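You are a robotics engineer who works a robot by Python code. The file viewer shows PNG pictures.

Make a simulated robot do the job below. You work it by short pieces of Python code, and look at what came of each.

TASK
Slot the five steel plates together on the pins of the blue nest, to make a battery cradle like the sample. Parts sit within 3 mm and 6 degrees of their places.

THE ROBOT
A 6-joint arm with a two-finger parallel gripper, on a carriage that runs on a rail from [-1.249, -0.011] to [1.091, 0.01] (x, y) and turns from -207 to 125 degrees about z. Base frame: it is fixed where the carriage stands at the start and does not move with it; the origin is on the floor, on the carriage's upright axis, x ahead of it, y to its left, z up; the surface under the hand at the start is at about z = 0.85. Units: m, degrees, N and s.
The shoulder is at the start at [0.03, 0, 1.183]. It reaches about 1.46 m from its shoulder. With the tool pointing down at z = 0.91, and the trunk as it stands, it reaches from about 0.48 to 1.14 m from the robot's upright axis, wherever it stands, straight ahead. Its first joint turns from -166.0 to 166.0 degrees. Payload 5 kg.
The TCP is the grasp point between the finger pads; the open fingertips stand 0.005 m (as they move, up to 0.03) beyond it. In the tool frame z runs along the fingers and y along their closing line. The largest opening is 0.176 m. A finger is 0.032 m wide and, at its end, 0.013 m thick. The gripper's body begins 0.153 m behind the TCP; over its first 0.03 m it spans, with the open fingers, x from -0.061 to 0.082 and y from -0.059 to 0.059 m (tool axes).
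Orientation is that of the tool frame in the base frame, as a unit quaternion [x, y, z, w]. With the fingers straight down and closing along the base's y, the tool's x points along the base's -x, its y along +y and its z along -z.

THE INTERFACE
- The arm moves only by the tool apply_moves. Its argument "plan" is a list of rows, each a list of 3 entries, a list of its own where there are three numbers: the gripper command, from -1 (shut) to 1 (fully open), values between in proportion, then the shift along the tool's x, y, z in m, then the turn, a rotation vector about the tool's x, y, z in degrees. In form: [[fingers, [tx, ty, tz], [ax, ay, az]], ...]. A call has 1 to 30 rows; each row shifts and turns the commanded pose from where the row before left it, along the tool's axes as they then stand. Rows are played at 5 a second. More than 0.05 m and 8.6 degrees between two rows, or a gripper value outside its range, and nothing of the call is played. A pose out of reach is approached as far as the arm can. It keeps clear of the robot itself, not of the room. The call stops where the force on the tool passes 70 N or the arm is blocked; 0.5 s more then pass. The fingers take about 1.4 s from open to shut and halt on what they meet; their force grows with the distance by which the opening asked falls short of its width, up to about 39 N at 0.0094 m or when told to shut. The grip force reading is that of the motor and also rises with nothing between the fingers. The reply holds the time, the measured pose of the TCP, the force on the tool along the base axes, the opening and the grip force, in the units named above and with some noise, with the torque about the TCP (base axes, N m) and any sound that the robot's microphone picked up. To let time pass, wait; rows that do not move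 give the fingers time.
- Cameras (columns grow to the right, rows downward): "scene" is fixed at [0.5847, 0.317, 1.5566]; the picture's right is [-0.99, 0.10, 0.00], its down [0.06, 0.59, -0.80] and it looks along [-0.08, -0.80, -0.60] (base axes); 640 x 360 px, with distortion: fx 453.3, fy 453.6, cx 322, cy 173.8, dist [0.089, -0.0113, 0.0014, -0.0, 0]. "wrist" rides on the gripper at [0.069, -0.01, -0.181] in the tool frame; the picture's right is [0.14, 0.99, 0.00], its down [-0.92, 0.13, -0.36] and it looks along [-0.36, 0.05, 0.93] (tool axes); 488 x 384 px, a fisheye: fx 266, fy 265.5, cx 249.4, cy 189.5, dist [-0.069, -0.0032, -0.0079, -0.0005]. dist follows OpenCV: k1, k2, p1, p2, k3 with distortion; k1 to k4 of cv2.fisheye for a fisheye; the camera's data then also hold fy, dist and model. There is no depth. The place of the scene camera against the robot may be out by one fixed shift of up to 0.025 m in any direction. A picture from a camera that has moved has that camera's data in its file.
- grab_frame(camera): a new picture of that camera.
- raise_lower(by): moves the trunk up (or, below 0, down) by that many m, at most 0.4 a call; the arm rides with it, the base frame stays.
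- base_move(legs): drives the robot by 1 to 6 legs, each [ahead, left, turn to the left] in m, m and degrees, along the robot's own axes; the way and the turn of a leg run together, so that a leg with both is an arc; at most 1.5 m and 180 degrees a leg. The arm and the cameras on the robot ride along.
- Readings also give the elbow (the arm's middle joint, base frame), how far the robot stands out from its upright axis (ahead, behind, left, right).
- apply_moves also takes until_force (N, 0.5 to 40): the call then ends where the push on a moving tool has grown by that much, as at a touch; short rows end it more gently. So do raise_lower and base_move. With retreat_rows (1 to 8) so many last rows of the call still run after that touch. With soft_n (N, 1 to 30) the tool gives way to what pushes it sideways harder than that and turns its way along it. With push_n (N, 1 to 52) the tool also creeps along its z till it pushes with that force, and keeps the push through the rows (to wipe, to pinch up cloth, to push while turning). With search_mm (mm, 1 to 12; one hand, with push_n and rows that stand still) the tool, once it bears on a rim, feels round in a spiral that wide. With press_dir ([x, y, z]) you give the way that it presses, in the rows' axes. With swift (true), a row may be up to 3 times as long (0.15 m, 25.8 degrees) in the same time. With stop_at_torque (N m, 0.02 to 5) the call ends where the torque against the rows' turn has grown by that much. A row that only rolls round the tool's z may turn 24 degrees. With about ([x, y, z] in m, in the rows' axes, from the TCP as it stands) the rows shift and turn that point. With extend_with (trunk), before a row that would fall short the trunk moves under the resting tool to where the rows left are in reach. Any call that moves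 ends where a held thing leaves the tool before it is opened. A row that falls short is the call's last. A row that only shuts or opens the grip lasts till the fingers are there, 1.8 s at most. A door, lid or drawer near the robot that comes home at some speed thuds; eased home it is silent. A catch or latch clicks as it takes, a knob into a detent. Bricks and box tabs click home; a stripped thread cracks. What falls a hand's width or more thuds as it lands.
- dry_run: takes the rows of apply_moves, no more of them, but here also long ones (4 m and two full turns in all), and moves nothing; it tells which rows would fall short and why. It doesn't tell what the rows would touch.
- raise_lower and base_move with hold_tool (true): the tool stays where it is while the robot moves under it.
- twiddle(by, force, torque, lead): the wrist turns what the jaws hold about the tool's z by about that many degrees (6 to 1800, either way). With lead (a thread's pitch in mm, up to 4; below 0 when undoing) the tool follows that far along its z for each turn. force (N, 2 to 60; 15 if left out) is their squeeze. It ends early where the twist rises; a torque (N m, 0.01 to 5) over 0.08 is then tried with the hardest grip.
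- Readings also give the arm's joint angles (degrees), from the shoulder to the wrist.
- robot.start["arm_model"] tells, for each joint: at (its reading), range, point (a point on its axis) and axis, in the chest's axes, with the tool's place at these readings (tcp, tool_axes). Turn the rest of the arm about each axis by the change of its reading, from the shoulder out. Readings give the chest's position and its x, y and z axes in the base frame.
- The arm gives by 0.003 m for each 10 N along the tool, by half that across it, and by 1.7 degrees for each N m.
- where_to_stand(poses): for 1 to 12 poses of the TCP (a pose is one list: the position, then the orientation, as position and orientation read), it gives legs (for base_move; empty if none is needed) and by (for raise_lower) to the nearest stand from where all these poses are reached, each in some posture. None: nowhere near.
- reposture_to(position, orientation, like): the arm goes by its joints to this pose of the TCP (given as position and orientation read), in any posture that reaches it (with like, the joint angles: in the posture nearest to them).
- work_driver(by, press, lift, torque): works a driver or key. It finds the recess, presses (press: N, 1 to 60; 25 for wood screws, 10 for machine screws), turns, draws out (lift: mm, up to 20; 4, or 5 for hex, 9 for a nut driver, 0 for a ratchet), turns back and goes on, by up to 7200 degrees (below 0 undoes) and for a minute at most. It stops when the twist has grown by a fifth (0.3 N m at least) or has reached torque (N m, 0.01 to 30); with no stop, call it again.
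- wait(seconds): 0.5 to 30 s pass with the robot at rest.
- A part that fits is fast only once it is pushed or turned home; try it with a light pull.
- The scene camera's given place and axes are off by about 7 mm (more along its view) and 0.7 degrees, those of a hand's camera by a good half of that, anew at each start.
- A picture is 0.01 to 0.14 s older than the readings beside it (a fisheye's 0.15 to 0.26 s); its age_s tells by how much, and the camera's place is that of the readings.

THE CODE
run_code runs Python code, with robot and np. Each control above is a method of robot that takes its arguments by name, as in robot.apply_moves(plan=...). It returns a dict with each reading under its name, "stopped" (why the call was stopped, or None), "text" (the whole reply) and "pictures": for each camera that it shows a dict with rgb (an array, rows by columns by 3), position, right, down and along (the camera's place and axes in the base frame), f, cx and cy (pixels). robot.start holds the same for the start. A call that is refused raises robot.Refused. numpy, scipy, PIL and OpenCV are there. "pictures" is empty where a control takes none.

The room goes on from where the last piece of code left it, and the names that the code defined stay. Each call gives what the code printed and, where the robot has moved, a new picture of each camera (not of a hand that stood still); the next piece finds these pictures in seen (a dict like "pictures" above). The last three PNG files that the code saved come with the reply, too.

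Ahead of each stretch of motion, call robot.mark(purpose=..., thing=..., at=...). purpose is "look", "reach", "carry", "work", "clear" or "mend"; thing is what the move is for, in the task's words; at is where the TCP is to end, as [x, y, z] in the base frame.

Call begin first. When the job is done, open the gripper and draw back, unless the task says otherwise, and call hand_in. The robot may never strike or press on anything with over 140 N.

Request:
begin()

```text
The code runs in /workdir/runs/start0.
t: 0.0
position: [0.1169, -0.6299, 1.1149]
orientation: [0.0, 1.0, 0.0, 0.0]
wrist_force: [-0.3, -0.2, 0.6]
ft_torque: [0.02, 0.01, 0.01]
opening: 0.1762
grip_force: 0.1
joint angles: [82.2, 22.3, 0.0, 115.6, 0.0, 42.1, -82.2]
elbow: [0.0674, -0.2837, 1.7655]
trunk travel left (down, up): [-0.15, 0.2]
robot x, y, heading: [-0.0031, 0.0007, -0.1]
stands out: [1.322, 1.48, 0.345, 0.751]
chest position: [0.0003, -0.0002, 1.1836]
chest axes: [[1.0, 0.0, 0.0], [0.0, 1.0, 0.0], [0.0, 0.0, 1.0]]
at 0 s; pictures: scene, wrist
```

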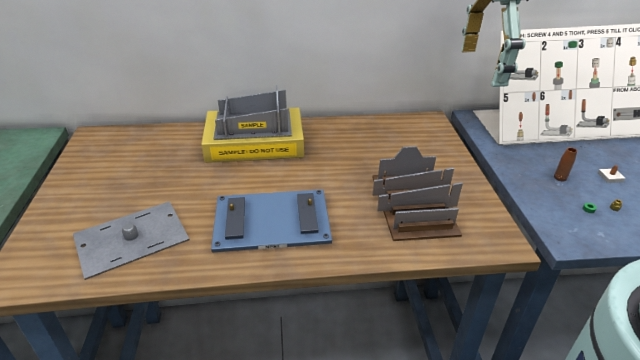

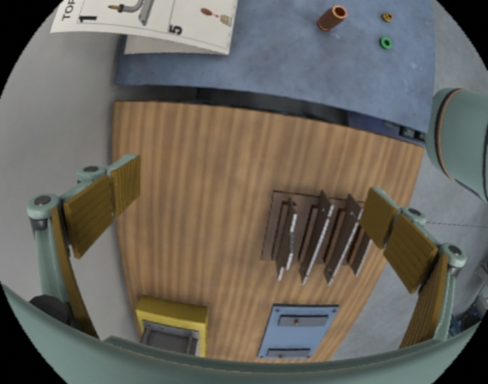

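```python
import cv2
from PIL import Image
print({k:v for k,v in robot.start.items() if k not in('pictures',)})
for k,p in robot.start['pictures'].items():
    print(k,{a:b for a,b in p.items() if a!='rgb'})
def crop(img,x0,y0,x1,y1,s,name):
    c=img[y0:y1,x0:x1]
    c=cv2.resize(c,None,fx=s,fy=s,interpolation=cv2.INTER_CUBIC)
    Image.fromarray(c).save(name)
sc=robot.start['pictures']['scene']['rgb']
crop(sc,190,75,320,175,8,'a.png')
crop(sc,355,135,480,250,8,'b.png')
crop(sc,60,175,350,290,5,'c.png')
```

```text
{'stopped': None, 'text': 't: 0.0\nposition: [0.1169, -0.6299, 1.1149]\norientation: [0.0, 1.0, 0.0, 0.0]\nwrist_force: [-0.3, -0.2, 0.6]\nft_torque: [0.02, 0.01, 0.01]\nopening: 0.1762\ngrip_force: 0.1\njoint angles: [82.2, 22.3, 0.0, 115.6, 0.0, 42.1, -82.2]\nelbow: [0.0674, -0.2837, 1.7655]\ntrunk travel left (down, up): [-0.15, 0.2]\nrobot x, y, heading: [-0.0031, 0.0007, -0.1]\nstands out: [1.322, 1.48, 0.345, 0.751]\nchest position: [0.0003, -0.0002, 1.1836]\nchest axes: [[1.0, 0.0, 0.0], [0.0, 1.0, 0.0], [0.0, 0.0, 1.0]]', 't': 0.0, 'position': [0.1169, -0.6299, 1.1149], 'orientation': [0.0, 1.0, 0.0, 0.0], 'wrist_force': [-0.3, -0.2, 0.6], 'ft_torque': [0.02, 0.01, 0.01], 'opening': 0.1762, 'grip_force': 0.1, 'joint angles': [82.2, 22.3, 0.0, 115.6, 0.0, 42.1, -82.2], 'elbow': [0.0674, -0.2837, 1.7655], 'trunk travel left (down, up)': [-0.15, 0.2], 'robot x, y, heading': [-0.0031, 0.0007, -0.1], 'stands out': [1.322, 1.48, 0.345, 0.751], 'chest position': [0.0003, -0.0002, 1.1836], 'chest axes': [[1.0, 0.0, 0.0], [0.0, 1.0, 0.0], [0.0, 0.0, 1.0]], 'arm_model': {'at': [82.16, 22.26, 0.0, 115.62, -0.01, 42.11, -82.16], 'range': [[-164.0, 164.0], [-84.0, 118.0], [0.0, 0.0], [2.0, 147.0], [-164.0, 164.0], [-115.0, 115.0], [-172.0, 172.0]], 'point': [[0.03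, 0.0, -0.178], [0.03, 0.0, 0.0], [0.0401, -0.0732, 0.1803], [0.0693, -0.2851, 0.5841], [0.0876, -0.4182, 0.5026], [0.1168, -0.6307, 0.2653], [0.1168, -0.6307, 0.1953]], 'axis': [[0.0, 0.0, -1.0], [0.9907, 0.1364, 0.0], [0.0, 0.0, 0.0], [0.9907, 0.1364, 0.0], [0.0915, -0.6643, -0.7418], [0.9906, 0.1365, -0.0001], [-0.0001, 0.0, -1.0]], 'slides': [False, False, False, False, False, False, False], 'tcp': [0.1168, -0.6307, -0.0677], 'tool_axes': [[-1.0, 0.0, 0.0001], [0.0, 1.0, 0.0], [-0.0001, 0.0, -1.0]]}}
scene {'position': array([0.5847, 0.317 , 1.5566]), 'right': array([-0.9949,  0.1011,  0.    ]), 'down': array([ 0.0604,  0.5947, -0.8017]), 'along': array([-0.081 , -0.7976, -0.5977]), 'f': 453.3, 'cx': 322.0, 'cy': 173.8, 'fy': 453.6, 'dist': array([ 0.089 , -0.0113,  0.0014, -0.    ,  0.    ]), 'model': 'radial', 'age_s': 0.069}
wrist {'position': array([ 0.0479, -0.641 ,  1.2959]), 'right': array([-0.1391,  0.9903,  0.0012]), 'down': array([0.9233, 0.1292, 0.3618]), 'along': array([ 0.3581,  0.0514, -0.9323]), 'f': 266.0, 'cx': 249.4, 'cy': 189.5, 'fy': 265.5, 'dist': array([-0.069 , -0.0032, -0.0079, -0.0005]), 'model': 'fisheye', 'age_s': 0.186}
at 0 s; pictures: a.png, b.png, c.png
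```

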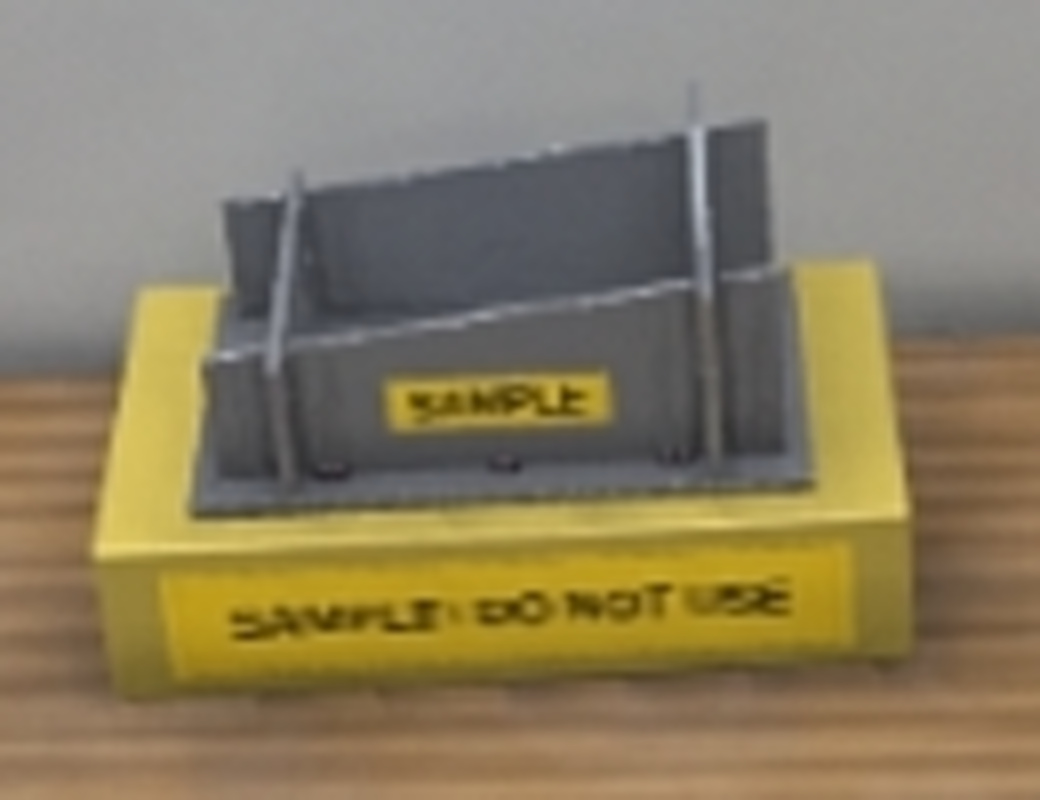

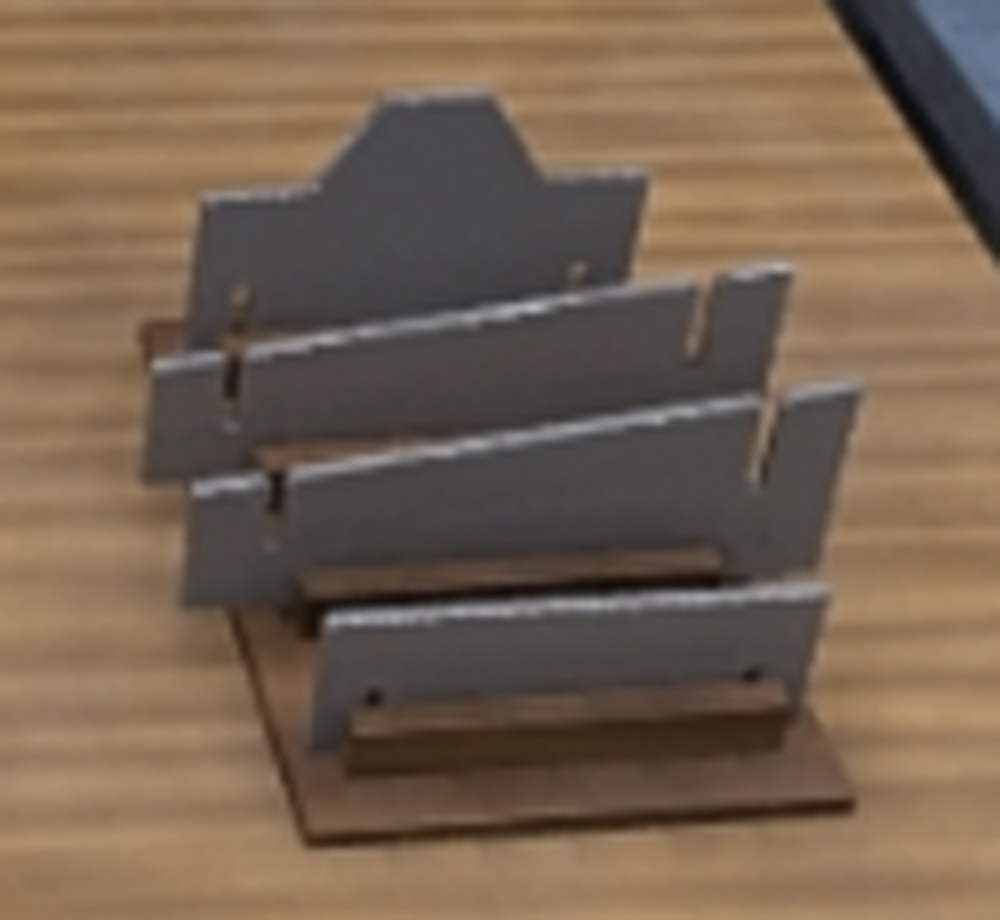

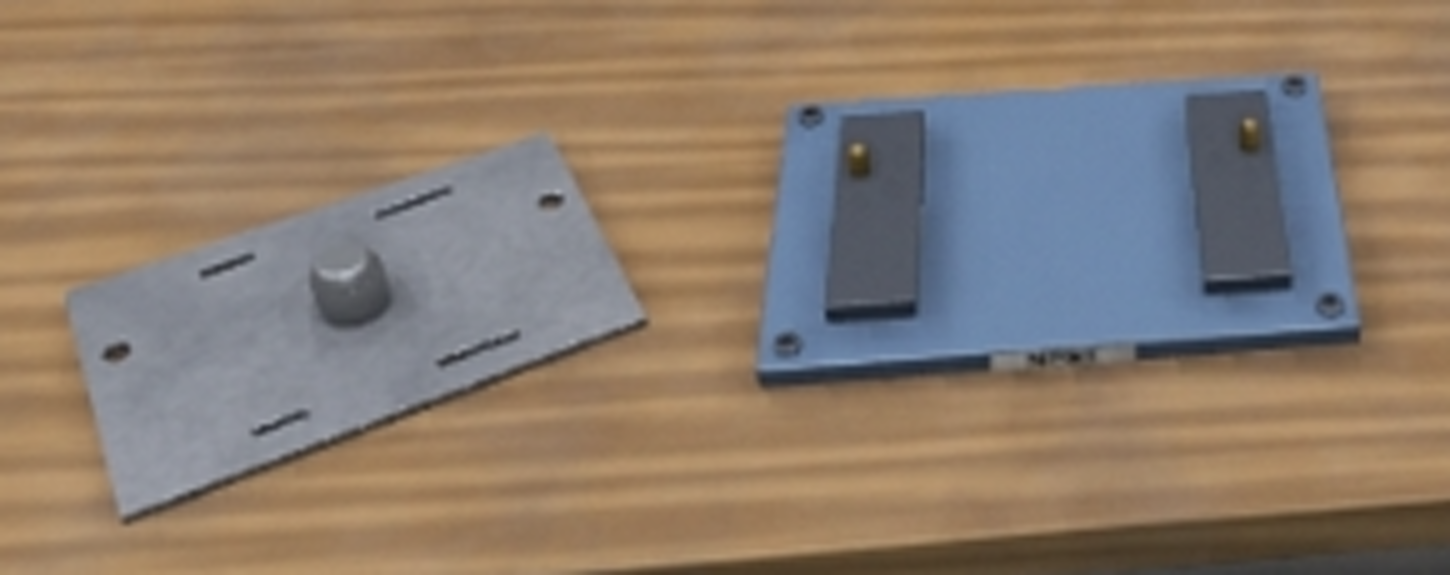

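```python
from scipy.spatial.transform import Rotation as Rot
from scipy.optimize import least_squares
def camR(p): return np.array([p['right'],p['down'],p['along']])
def ray(p,uv):
    uv=np.array(uv,float).reshape(-1,1,2)
    K=np.array([[p['f'],0,p['cx']],[0,p['fy'],p['cy']],[0,0,1]])
    if p['model']=='fisheye': n=cv2.fisheye.undistortPoints(uv,K,np.array(p['dist'],float))
    else: n=cv2.undistortPoints(uv,K,np.array(p['dist'],float))
    n=n.reshape(-1,2); d=np.c_[n,np.ones(len(n))]@camR(p)
    return d/np.linalg.norm(d,axis=1)[:,None]
def onz(p,uv,z):
    d=ray(p,uv); o=np.array(p['position']); return o+d*((z-o[2])/d[:,2])[:,None]
def proj(p,X):
    X=np.array(X,float).reshape(-1,3); c=(X-p['position'])@camR(p).T
    if p['model']=='fisheye':
        r=np.hypot(c[:,0],c[:,1]); th=np.arctan2(r,c[:,2]); k=p['dist']
        td=th*(1+k[0]*th**2+k[1]*th**4+k[2]*th**6+k[3]*th**8); s=td/np.maximum(r,1e-12)
        return np.c_[p['f']*c[:,0]*s+p['cx'],p['fy']*c[:,1]*s+p['cy']]
    x=c[:,0]/c[:,2];y=c[:,1]/c[:,2];r2=x*x+y*y;k=p['dist']
    f=1+k[0]*r2+k[1]*r2*r2+k[4]*r2**3
    xd=x*f+2*k[2]*x*y+k[3]*(r2+2*x*x); yd=y*f+k[2]*(r2+2*y*y)+2*k[3]*x*y
    return np.c_[p['f']*xd+p['cx'],p['fy']*yd+p['cy']]
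def avg(cam,n=8):
    ims=[];p=None
    for i in range(n):
        r=robot.grab_frame(camera=cam); p=r['pictures'][cam]; ims.append(p['rgb'].astype(float))
    p=dict(p); p['img']=np.mean(ims,0); p['rgb']=np.clip(p['img']+.5,0,255).astype(np.uint8); return p
S0=avg('scene',12); W0=avg('wrist',8)
np.set_printoptions(precision=4,suppress=True,linewidth=160)
def cz(pts,x0,y0,s): return (np.array(pts,float)+.5)/s-.5+[x0,y0]
print('plate',onz(S0,cz([[67,296],[546,134],[648,319],[124,517],[117,351],[551,201]],60,175,5),0.853))
print('nest',onz(S0,cz([[790,105],[1318,73],[1360,327],[757,372]],60,175,5),0.862))
print('pins',onz(S0,cz([[859,170],[1249,146]],60,175,5),0.872))
print('rack',onz(S0,cz([[305,838],[855,800],[140,325]],355,135,8),0.855))
print('sample',onz(S0,cz([[115,697],[912,655]],190,75,8),0.85))
crop(S0['rgb'],190,75,320,175,8,'a.png')
crop(W0['rgb'],240,170,400,370,6,'b.png')
crop(S0['rgb'],355,135,480,250,8,'c.png')
```

```text
plate [[ 1.0459 -0.4615  0.853 ]
 [ 0.863  -0.5498  0.853 ]
 [ 0.7988 -0.4187  0.853 ]
 [ 0.9835 -0.332   0.853 ]
 [ 1.0147 -0.4249  0.853 ]
 [ 0.8527 -0.501   0.853 ]]
nest [[ 0.7484 -0.5484  0.862 ]
 [ 0.494  -0.5468  0.862 ]
 [ 0.4941 -0.3722  0.862 ]
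 [ 0.7472 -0.3728  0.862 ]]
pins [[ 0.7111 -0.4855  0.872 ]
 [ 0.5328 -0.4838  0.872 ]]
rack [[ 0.3615 -0.3683  0.855 ]
 [ 0.2099 -0.3688  0.855 ]
 [ 0.3619 -0.6003  0.855 ]]
sample [[ 0.7992 -0.7124  0.85  ]
 [ 0.5313 -0.7104  0.85  ]]
at 0 s; pictures: a.png, b.png, c.png
```

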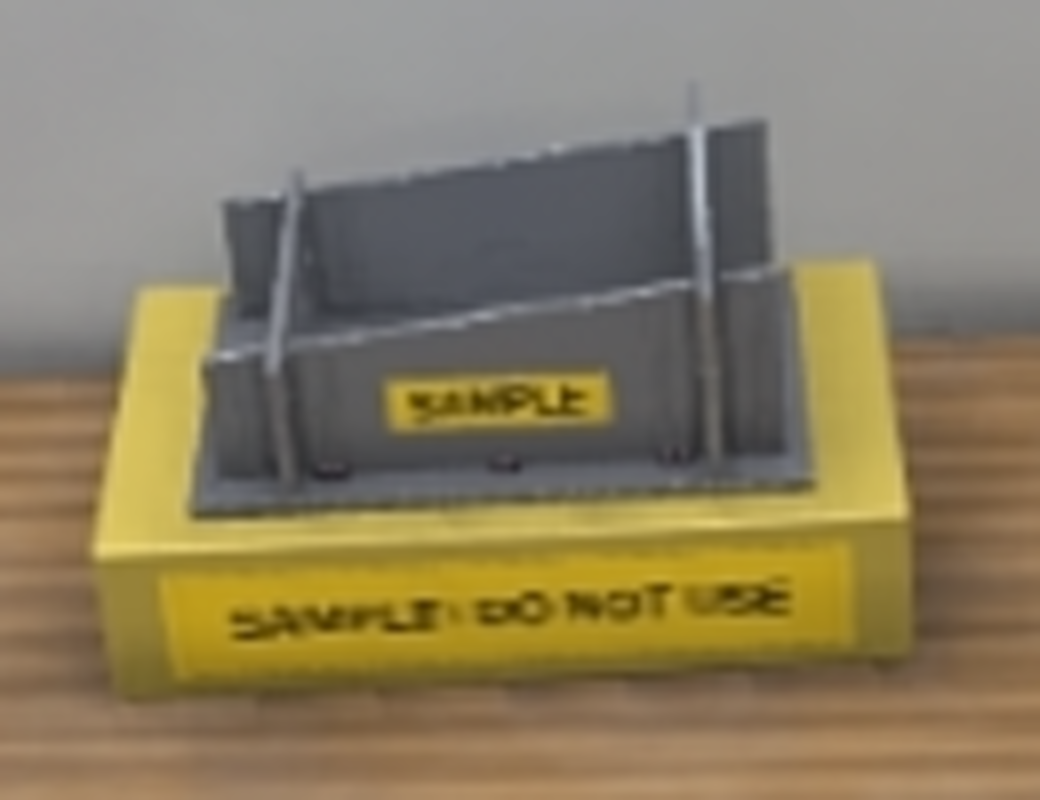

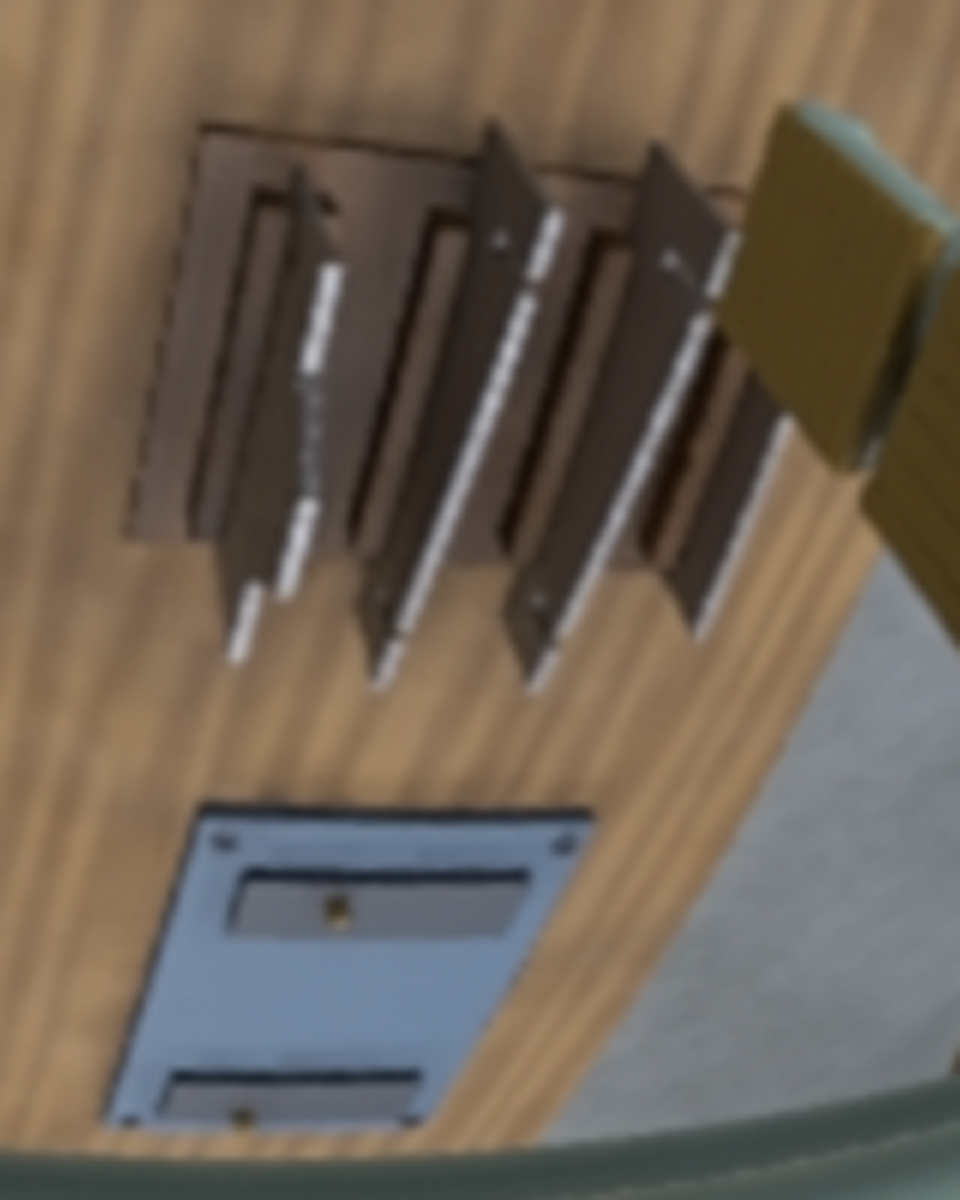

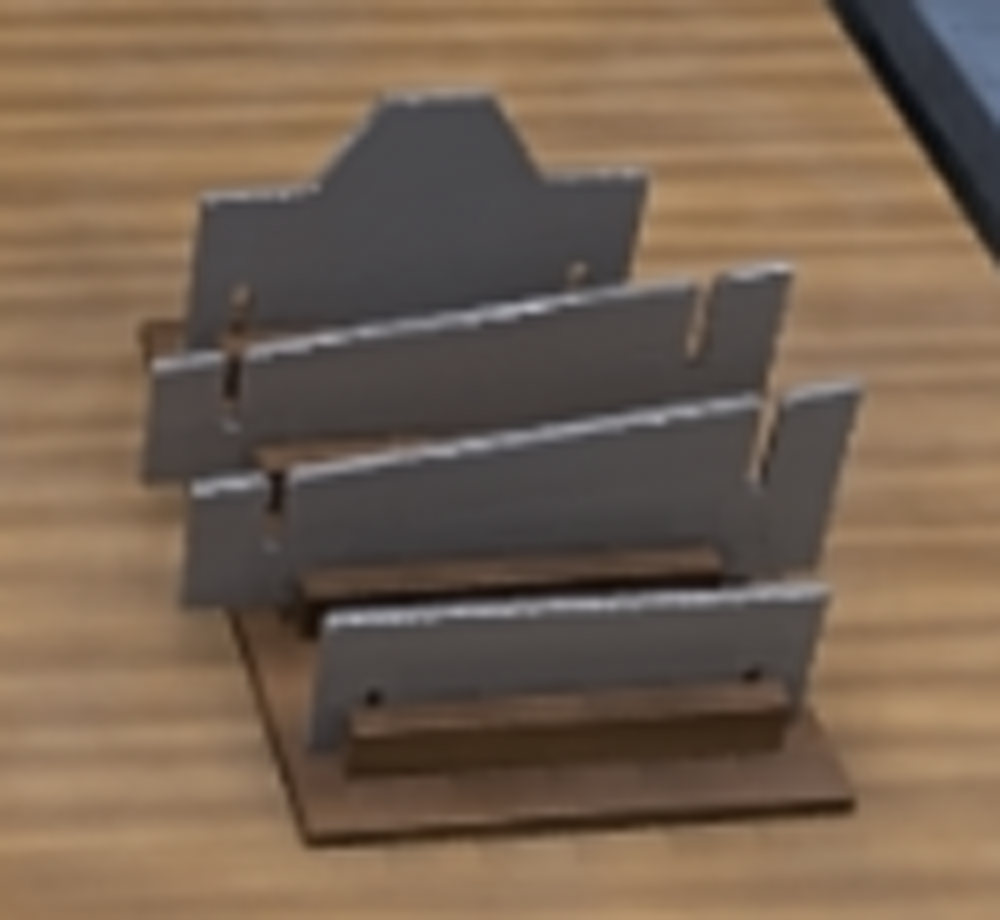

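```python
R0=Rot.from_quat([0,1,0,0])
def Rz(yaw): return Rot.from_euler('z',yaw,degrees=True)*R0
state={'p':np.array(robot.start['position']),'R':Rot.from_quat(robot.start['orientation']),'g':1.0}
def gcmd(w): return float(np.clip(w/0.176*2-1,-1,1))
def rows_from(poses,grips,p=None,R=None):
    p=state['p'].copy() if p is None else p; R=state['R'] if R is None else R
    rows=[]
    for (q,Q),g in zip(poses,grips):
        rows.append([float(g),[float(v) for v in R.inv().apply(q-p)],[float(v) for v in (R.inv()*Q).as_rotvec(degrees=True)]])
        p=q;R=Q
    return rows
def path(pts,R1=None,g1=None,step=0.04,rstep=7.0,nmin=2,rspan=(0,1),gspan=(0,1),blend=0.04):
    # polyline with rounded corners, eased at both ends
    P=[state['p']]+[np.array(q,float) for q in pts]
    D=[P[0]]
    for i in range(1,len(P)-1):
        a=P[i-1]-P[i];b=P[i+1]-P[i];r=min(blend,0.5*np.linalg.norm(a),0.5*np.linalg.norm(b))
        A=P[i]+a/np.linalg.norm(a)*r;B=P[i]+b/np.linalg.norm(b)*r
        for t in np.linspace(0,1,12): D.append((1-t)**2*A+2*t*(1-t)*P[i]+t*t*B)
    D.append(P[-1]);D=np.array(D)
    s=np.r_[0,np.cumsum(np.linalg.norm(np.diff(D,axis=0),axis=1))+1e-9*np.arange(1,len(D))];L=s[-1]
    Ra=state['R'];R1=Ra if R1 is None else R1; rv=(R1*Ra.inv()).as_rotvec();ang=np.degrees(np.linalg.norm(rv))
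    g0=state['g'];g1=g0 if g1 is None else g1
    n=int(max(nmin,np.ceil(max(L/step,ang/(rspan[1]-rspan[0])/rstep))+1))
    w=np.ones(n)
    if n>=4: w[0]=w[-1]=0.5
    u=np.cumsum(w)/w.sum()
    poses=[];gr=[]
    for t in u:
        q=np.array([np.interp(t*L,s,D[:,k]) for k in range(3)])
        a=np.clip((t-rspan[0])/(rspan[1]-rspan[0]),0,1);b=np.clip((t-gspan[0])/(gspan[1]-gspan[0]),0,1)
        poses.append((q,Rot.from_rotvec(rv*a)*Ra));gr.append(g0+(g1-g0)*b)
    return poses,gr
LOG=[]
def show(r):
    R=Rot.from_quat(r['orientation']); e=(R*R0.inv()).as_euler('xyz',degrees=True)
    print('t',r['t'],'pos',r['position'],'rpy',e.round(2),'F',r['wrist_force'],'T',r['ft_torque'],'open',r['opening'],'gf',r['grip_force'],'stop',r['stopped'])
    ex=[l for l in r['text'].split('\n') if not l.split(':')[0] in('t','position','orientation','wrist_force','ft_torque','opening','grip_force','elbow','trunk travel left (down, up)','robot x, y, heading','stands out','chest position','chest axes')]
    print('   ',ex)
def play(poses,gr,**kw):
    r=robot.apply_moves(plan=rows_from(poses,gr),**kw);LOG.append(r)
    state['g']=gr[-1]
    if r['stopped'] or any(k in kw for k in('push_n','soft_n')):
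        state['p']=np.array(r['position']);state['R']=Rot.from_quat(r['orientation'])
    else: state['p'],state['R']=poses[-1]
    show(r);return r
def go(pts,R1=None,g1=None,kw={},**k):
    poses,gr=path(pts,R1,g1,**k); return play(poses,gr,**kw)
def dry(lst):
    poses=[(np.array(p,float),Rz(y)) for p,y in lst]
    print(robot.dry_run(plan=rows_from(poses,[0]*len(poses)))['text'])
dry([([0.3,-0.52,1.05],0),([0.6,-0.46,0.99],0),([0.923,-0.44,0.95],25),([0.923,-0.44,0.885],25),([0.62,-0.46,0.93],0),([0.286,-0.46,1.03],0),([0.286,-0.46,0.92],0)])
dry([([0.286,-0.40,1.03],0),([0.286,-0.40,0.90],0),([0.286,-0.40,1.03],0),([0.69,-0.46,1.0],90),([0.69,-0.46,0.92],90)])
dry([([0.286,-0.40,1.03],0),([0.69,-0.46,1.0],-90),([0.55,-0.46,0.92],-90)])
r=robot.grab_frame(camera='wrist');print(r.keys(),r['text'])
```

```text
every row is in reach
every row is in reach
every row is in reach
dict_keys(['stopped', 'text', 'taken', 'pictures']) taken
at 0 s; pictures: scene, wrist
```

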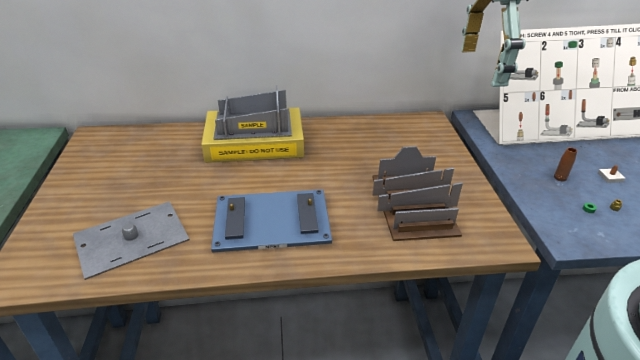

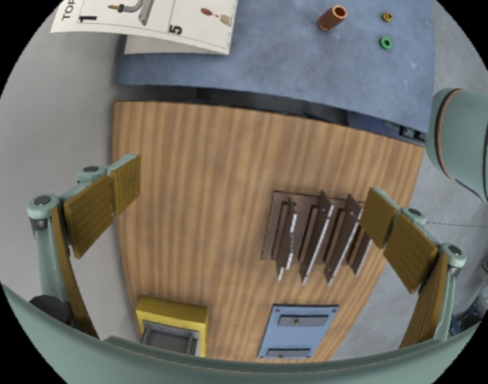

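```python
robot.mark(purpose='reach',thing='steel base plate',at=[0.923,-0.44,0.887])
r=go([[0.38,-0.53,1.05],[0.56,-0.48,0.975]],step=0.045,blend=0.1)
V={}
def snap(name,n=8):
    ps=[];ims=[]
    for i in range(n):
        p=robot.grab_frame(camera='wrist')['pictures']['wrist'];ps.append(p);ims.append(p['rgb'].astype(float))
    p=dict(ps[-1]);k=1
    p['img']=np.mean(ims[k:],0);p['rgb']=np.clip(p['img']+.5,0,255).astype(np.uint8)
    for key in('position','right','down','along'): p[key]=np.mean([q[key] for q in ps],0)
    p['sd']=np.std([q['position'] for q in ps],0); p['cmd']=(state['p'].copy(),state['R'])
    V[name]=p; V['s_'+name]=avg('scene',n)
    print(name,p['position'],p['sd'],p['along'],np.std([q['along'] for q in ps],0)); return p
V['w0']=W0;V['s_0']=S0
p=snap('n1')
crop(p['rgb'],0,0,488,384,3,'a.png')
```

```text
t 3.0 pos [0.5577, -0.4795, 0.9748] rpy [-0.11  0.34 -0.  ] F [-0.3, 0.1, -0.2] T [-0.01, -0.03, -0.02] open 0.1762 gf 0.2 stop None
    ['joint angles: [42.0, 36.5, 0.0, 110.5, -0.6, 33.2, -41.5]', "joints allow a turn about the tool's z of: [210.0, -130.0]"]
n1 [ 0.4911 -0.4892  1.1557] [0. 0. 0.] [ 0.3513  0.0501 -0.9349] [0. 0. 0.]
at 3 s; pictures: scene, wrist, a.png
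```

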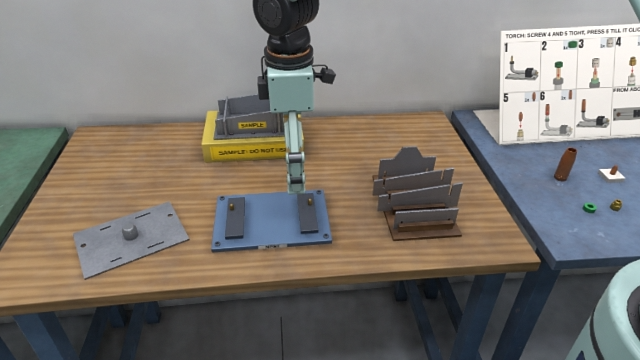

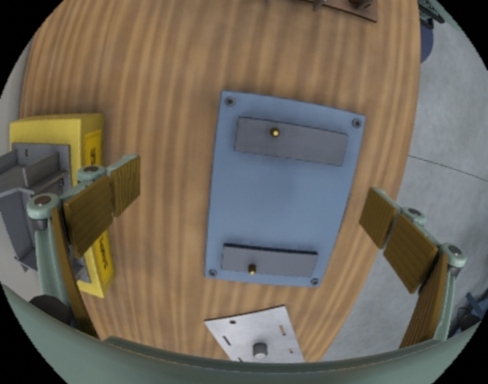

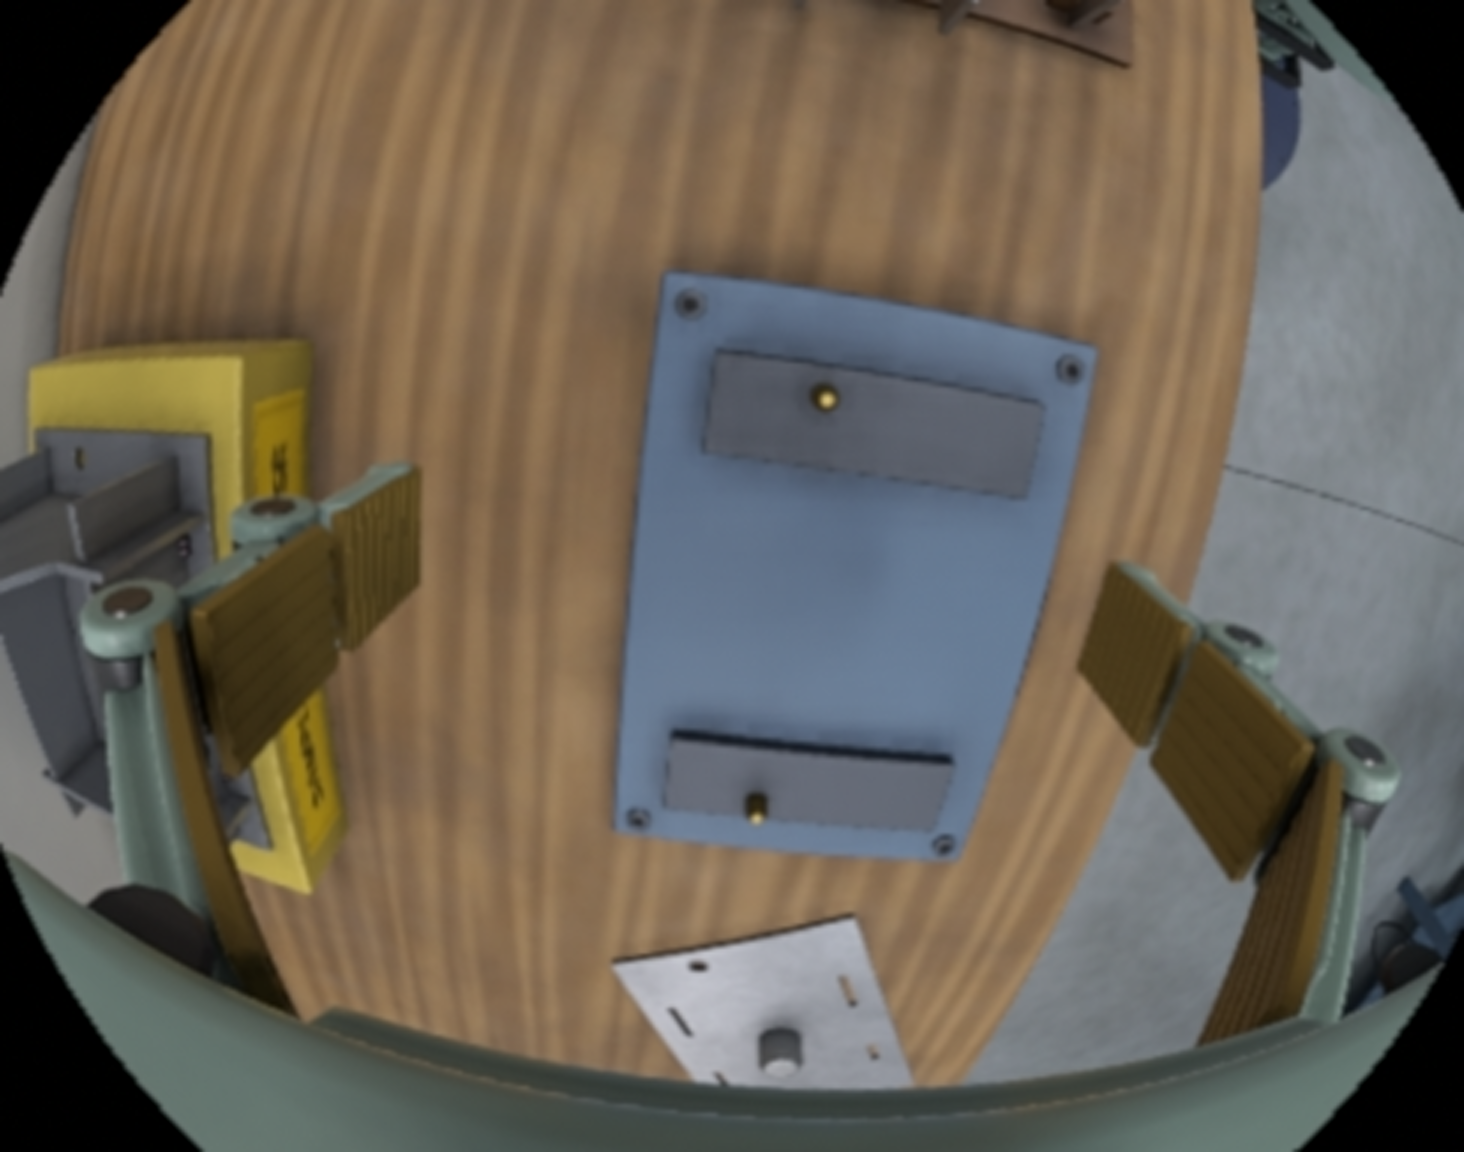

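```python
print(repr(p['position'].tolist()),p['sd'].tolist())
r=go([[0.72,-0.46,0.955]],R1=Rz(11),step=0.045)
p=snap('n2')
crop(p['rgb'],0,0,488,384,3,'a.png')
```

```text
[0.4910999999999999, -0.48919999999999997, 1.1556999999999997] [5.551115123125783e-17, 5.551115123125783e-17, 2.220446049250313e-16]
t 4.5 pos [0.72, -0.4603, 0.9538] rpy [ 0.12  0.1  10.78] F [-0.3, -0.2, 0.0] T [-0.04, -0.02, 0.01] open 0.1762 gf 0.0 stop None
    ['joint angles: [33.7, 44.7, 0.0, 94.4, 0.0, 41.1, -44.6]', "joints allow a turn about the tool's z of: [210.0, -120.0]"]
n2 [ 0.654  -0.4843  1.1349] [0. 0. 0.] [ 0.3414  0.1195 -0.9323] [0. 0. 0.]
at 5 s; pictures: scene, wrist, a.png
```

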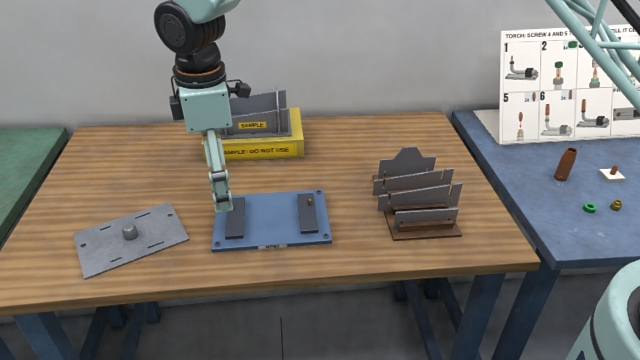

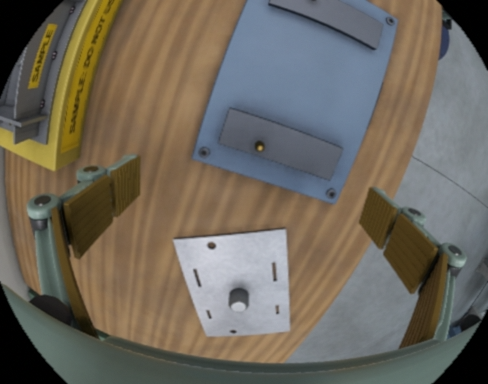

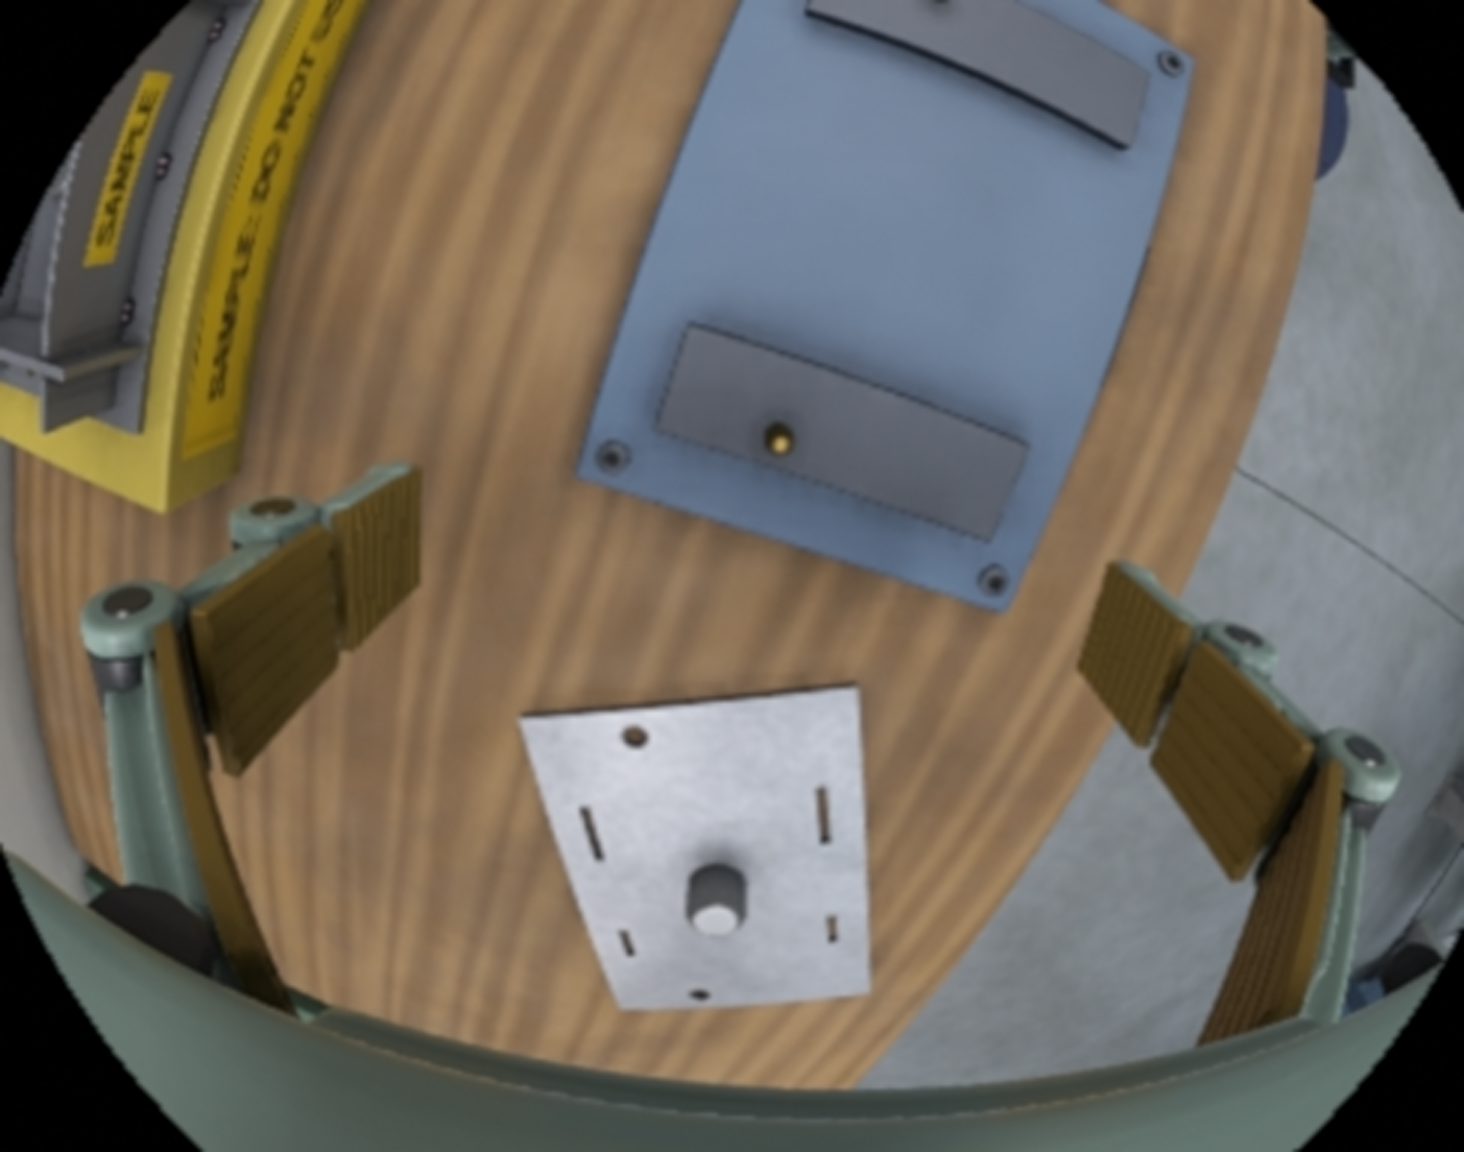

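```python
r=go([[0.895,-0.445,0.94]],R1=Rz(25),g1=gcmd(0.15),step=0.045)
p=snap('b1')
crop(p['rgb'],0,0,488,384,3,'a.png')
```

```text
t 6.0 pos [0.8936, -0.4461, 0.9394] rpy [ 0.26  0.65 24.82] F [-0.2, -0.1, 0.1] T [0.03, -0.01, -0.02] open 0.1506 gf 0.0 stop None
    ['joint angles: [27.2, 56.2, 0.0, 69.0, -0.5, 55.3, -51.7]', "joints allow a turn about the tool's z of: [220.0, -120.0]"]
b1 [ 0.8342 -0.4834  1.1201] [0. 0. 0.] [ 0.2942  0.1959 -0.9355] [0. 0. 0.]
at 6 s; pictures: scene, wrist, a.png
```

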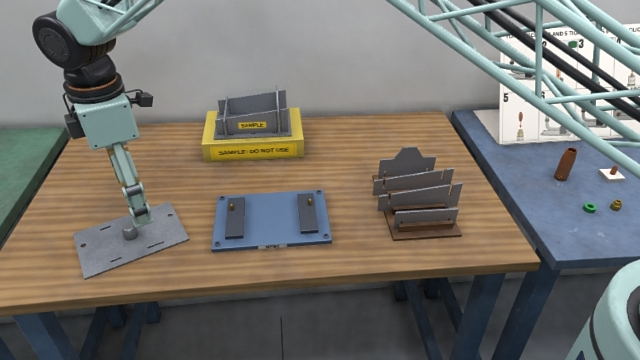

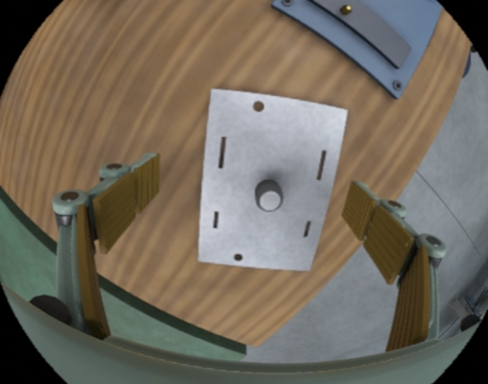

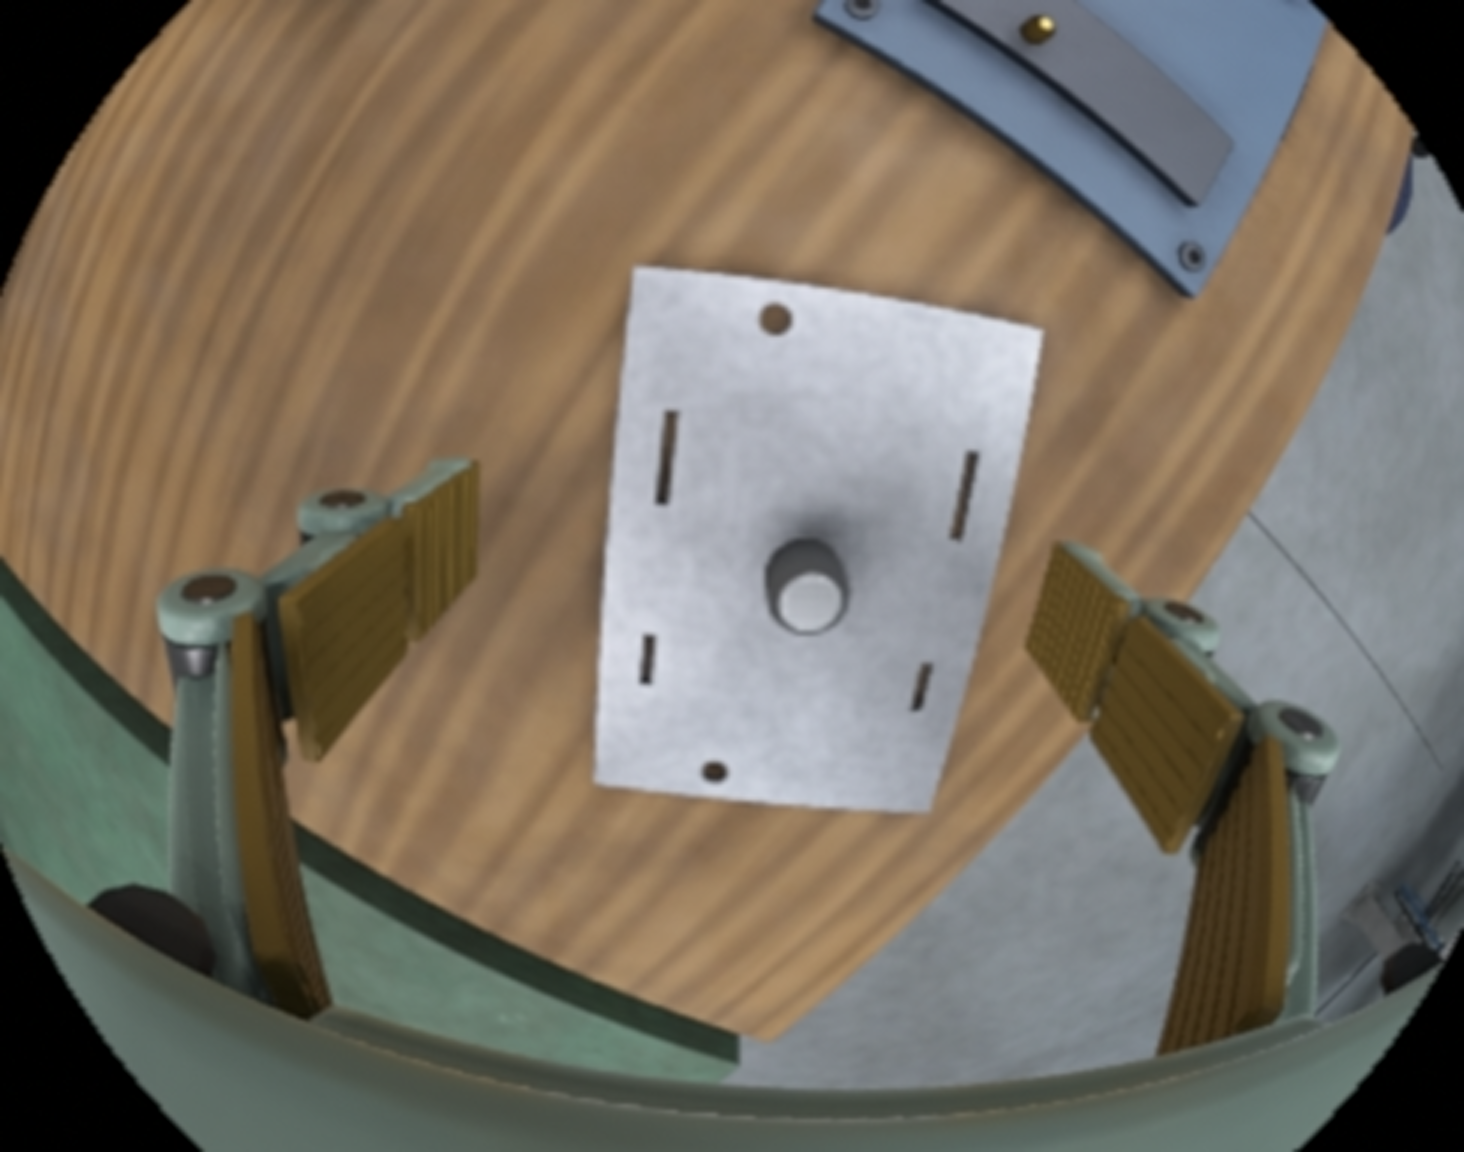

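```python
obs={}
def add(v,d,x0=0,y0=0,s=3):
    obs.setdefault(v,{}).update({k:cz([u],x0,y0,s)[0] for k,u in d.items()})
add('n1',dict(nA=(666,272),nB=(1097,349),nC=(960,860),nD=(615,830),sA=(690,303),sB=(1070,369),sC=(944,845),sD=(638,818),p1=(827,399),p2=(757,817),
  r1a=(717,350),r1b=(1043,403),r1c=(1026,498),r1d=(703,452),r2a=(672,741),r2b=(953,765),r2c=(934,829),r2d=(664,806),a=(613,963),b=(854,916),h1=(698,966),k=(781,1066)))
add('n2',dict(nB=(1194,62),nC=(1003,612),nD=(578,473),sB=(1171,62),sC=(994,580),sD=(612,456),p2=(780,442),r2a=(691,323),r2b=(1030,445),r2c=(992,541),r2d=(657,428),
  a=(520,718),b=(858,687),c=(871,992),d=(620,1009),h1=(635,737),h2=(700,995),k=(714,919)))
add('b1',dict(sC=(1191,255),p2=(1045,23),a=(635,267),b=(1043,330),c=(931,812),d=(595,784),h1=(775,319),h2=(714,772),k=(809,601),r2b=(1232,143)) )
obs['b1']['r2b']=obs['b1'].pop('r2b')
add('w0',dict(sA=(224,842),sB=(564,845),nA=(200,818),nB=(595,826)),240,170,6)
add('s_0',dict(d=(67,296),a=(546,134),b=(648,319),c=(124,517),h2=(117,351),h1=(551,201),sD=(810,116),sA=(1294,86),sB=(1330,304),sC=(788,344),nD=(790,105),nA=(1318,73),nB=(1360,327),nC=(757,372),
  p2=(858,149),p1=(1249,124),k=(343,258),r1a=(1267,92),r1b=(1292,276),r1c=(1204,281),r1d=(1186,96),r2a=(925,111),r2b=(916,302),r2c=(826,307),r2d=(843,115)),60,175,5)
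def corr(p,c,dv=None):
    q=dict(p);R=camR(p)
    pos=np.array(p['position'])+c[:3]@R; R=Rot.from_rotvec(c[3:6]).as_matrix()@R
    if dv is not None:
        pos=pos+dv[:3]; R=R@Rot.from_rotvec(dv[3:]).as_matrix().T
    q['position']=pos;q['right'],q['down'],q['along']=R;return q
names=sorted({k for v in obs.values() for k in v})
X0=[]
for n in names:
    v=[v for v in obs if n in obs[v]][0];X0.append(onz(V[v],obs[v][n],0.86)[0])
def res(x):
    cw=x[:6];cs=x[6:12];X=dict(zip(names,x[12:].reshape(-1,3)));out=[]
    for v,o in obs.items():
        q=corr(V[v],cs if v.startswith('s_') else cw)
        out.append((proj(q,[X[k] for k in o])-np.array(list(o.values()))).ravel()/0.4)
    out+= [cw[:3]/0.004,cw[3:]/0.007,cs[:3]/0.015,cs[3:]/0.012]
    return np.concatenate(out)
s=least_squares(res,np.r_[np.zeros(12),np.ravel(X0)],loss='soft_l1',x_scale=0.001)
print(s.x[:6],s.x[6:12],np.sqrt(np.mean(s.fun**2)))
XX=dict(zip(names,s.x[12:].reshape(-1,3)))
for n in names: print(n,XX[n])
i=0
for v,o in obs.items():
    e=s.fun[i:i+2*len(o)].reshape(-1,2)*0.4;i+=2*len(o);print(v,{k:tuple(np.round(a,1)) for k,a in zip(o,e) if np.hypot(*a)>0.6})
CW=s.x[:6].copy();CS=s.x[6:12].copy()
```

```text
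[ 0.0015  0.0057  0.0031 -0.007  -0.0156 -0.0042] [-0.0021 -0.0034  0.0045  0.0203 -0.006   0.0037] 0.7355819568960578
a [ 0.8486 -0.5098  0.86  ]
b [ 0.7887 -0.3854  0.862 ]
c [ 0.9652 -0.3008  0.8644]
d [ 1.025  -0.425   0.8628]
h1 [ 0.8393 -0.4622  0.8621]
h2 [ 0.9936 -0.3886  0.8638]
k [ 0.9067 -0.4065  0.8878]
nA [ 0.4938 -0.5127  0.8647]
nB [ 0.493  -0.3452  0.8677]
nC [ 0.7393 -0.3446  0.8682]
nD [ 0.7386 -0.5112  0.8676]
p1 [ 0.5301 -0.4512  0.8899]
p2 [ 0.7025 -0.4503  0.8908]
r1a [ 0.5198 -0.4901  0.875 ]
r1b [ 0.5187 -0.3681  0.8764]
r1c [ 0.5559 -0.3674  0.8777]
r1d [ 0.557  -0.4902  0.8756]
r2a [ 0.6763 -0.4891  0.8788]
r2b [ 0.6761 -0.3673  0.8776]
r2c [ 0.7122 -0.3669  0.8791]
r2d [ 0.7127 -0.4892  0.8777]
sA [ 0.5046 -0.5021  0.8671]
sB [ 0.5034 -0.3568  0.8703]
sC [ 0.7278 -0.356   0.8709]
sD [ 0.7288 -0.5012  0.8684]
n1 {'nC': (np.float64(-1.2), np.float64(-0.5)), 'k': (np.float64(-0.6), np.float64(0.4))}
n2 {'sB': (np.float64(-0.1), np.float64(0.6)), 'p2': (np.float64(0.7), np.float64(0.4)), 'a': (np.float64(0.9), np.float64(0.1)), 'd': (np.float64(0.7), np.float64(-0.2)), 'k': (np.float64(0.8), np.float64(0.1))}
b1 {'r2b': (np.float64(0.4), np.float64(-0.5))}
w0 {}
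s_0 {}
at 6 s; pictures: none, as the robot has not moved
```

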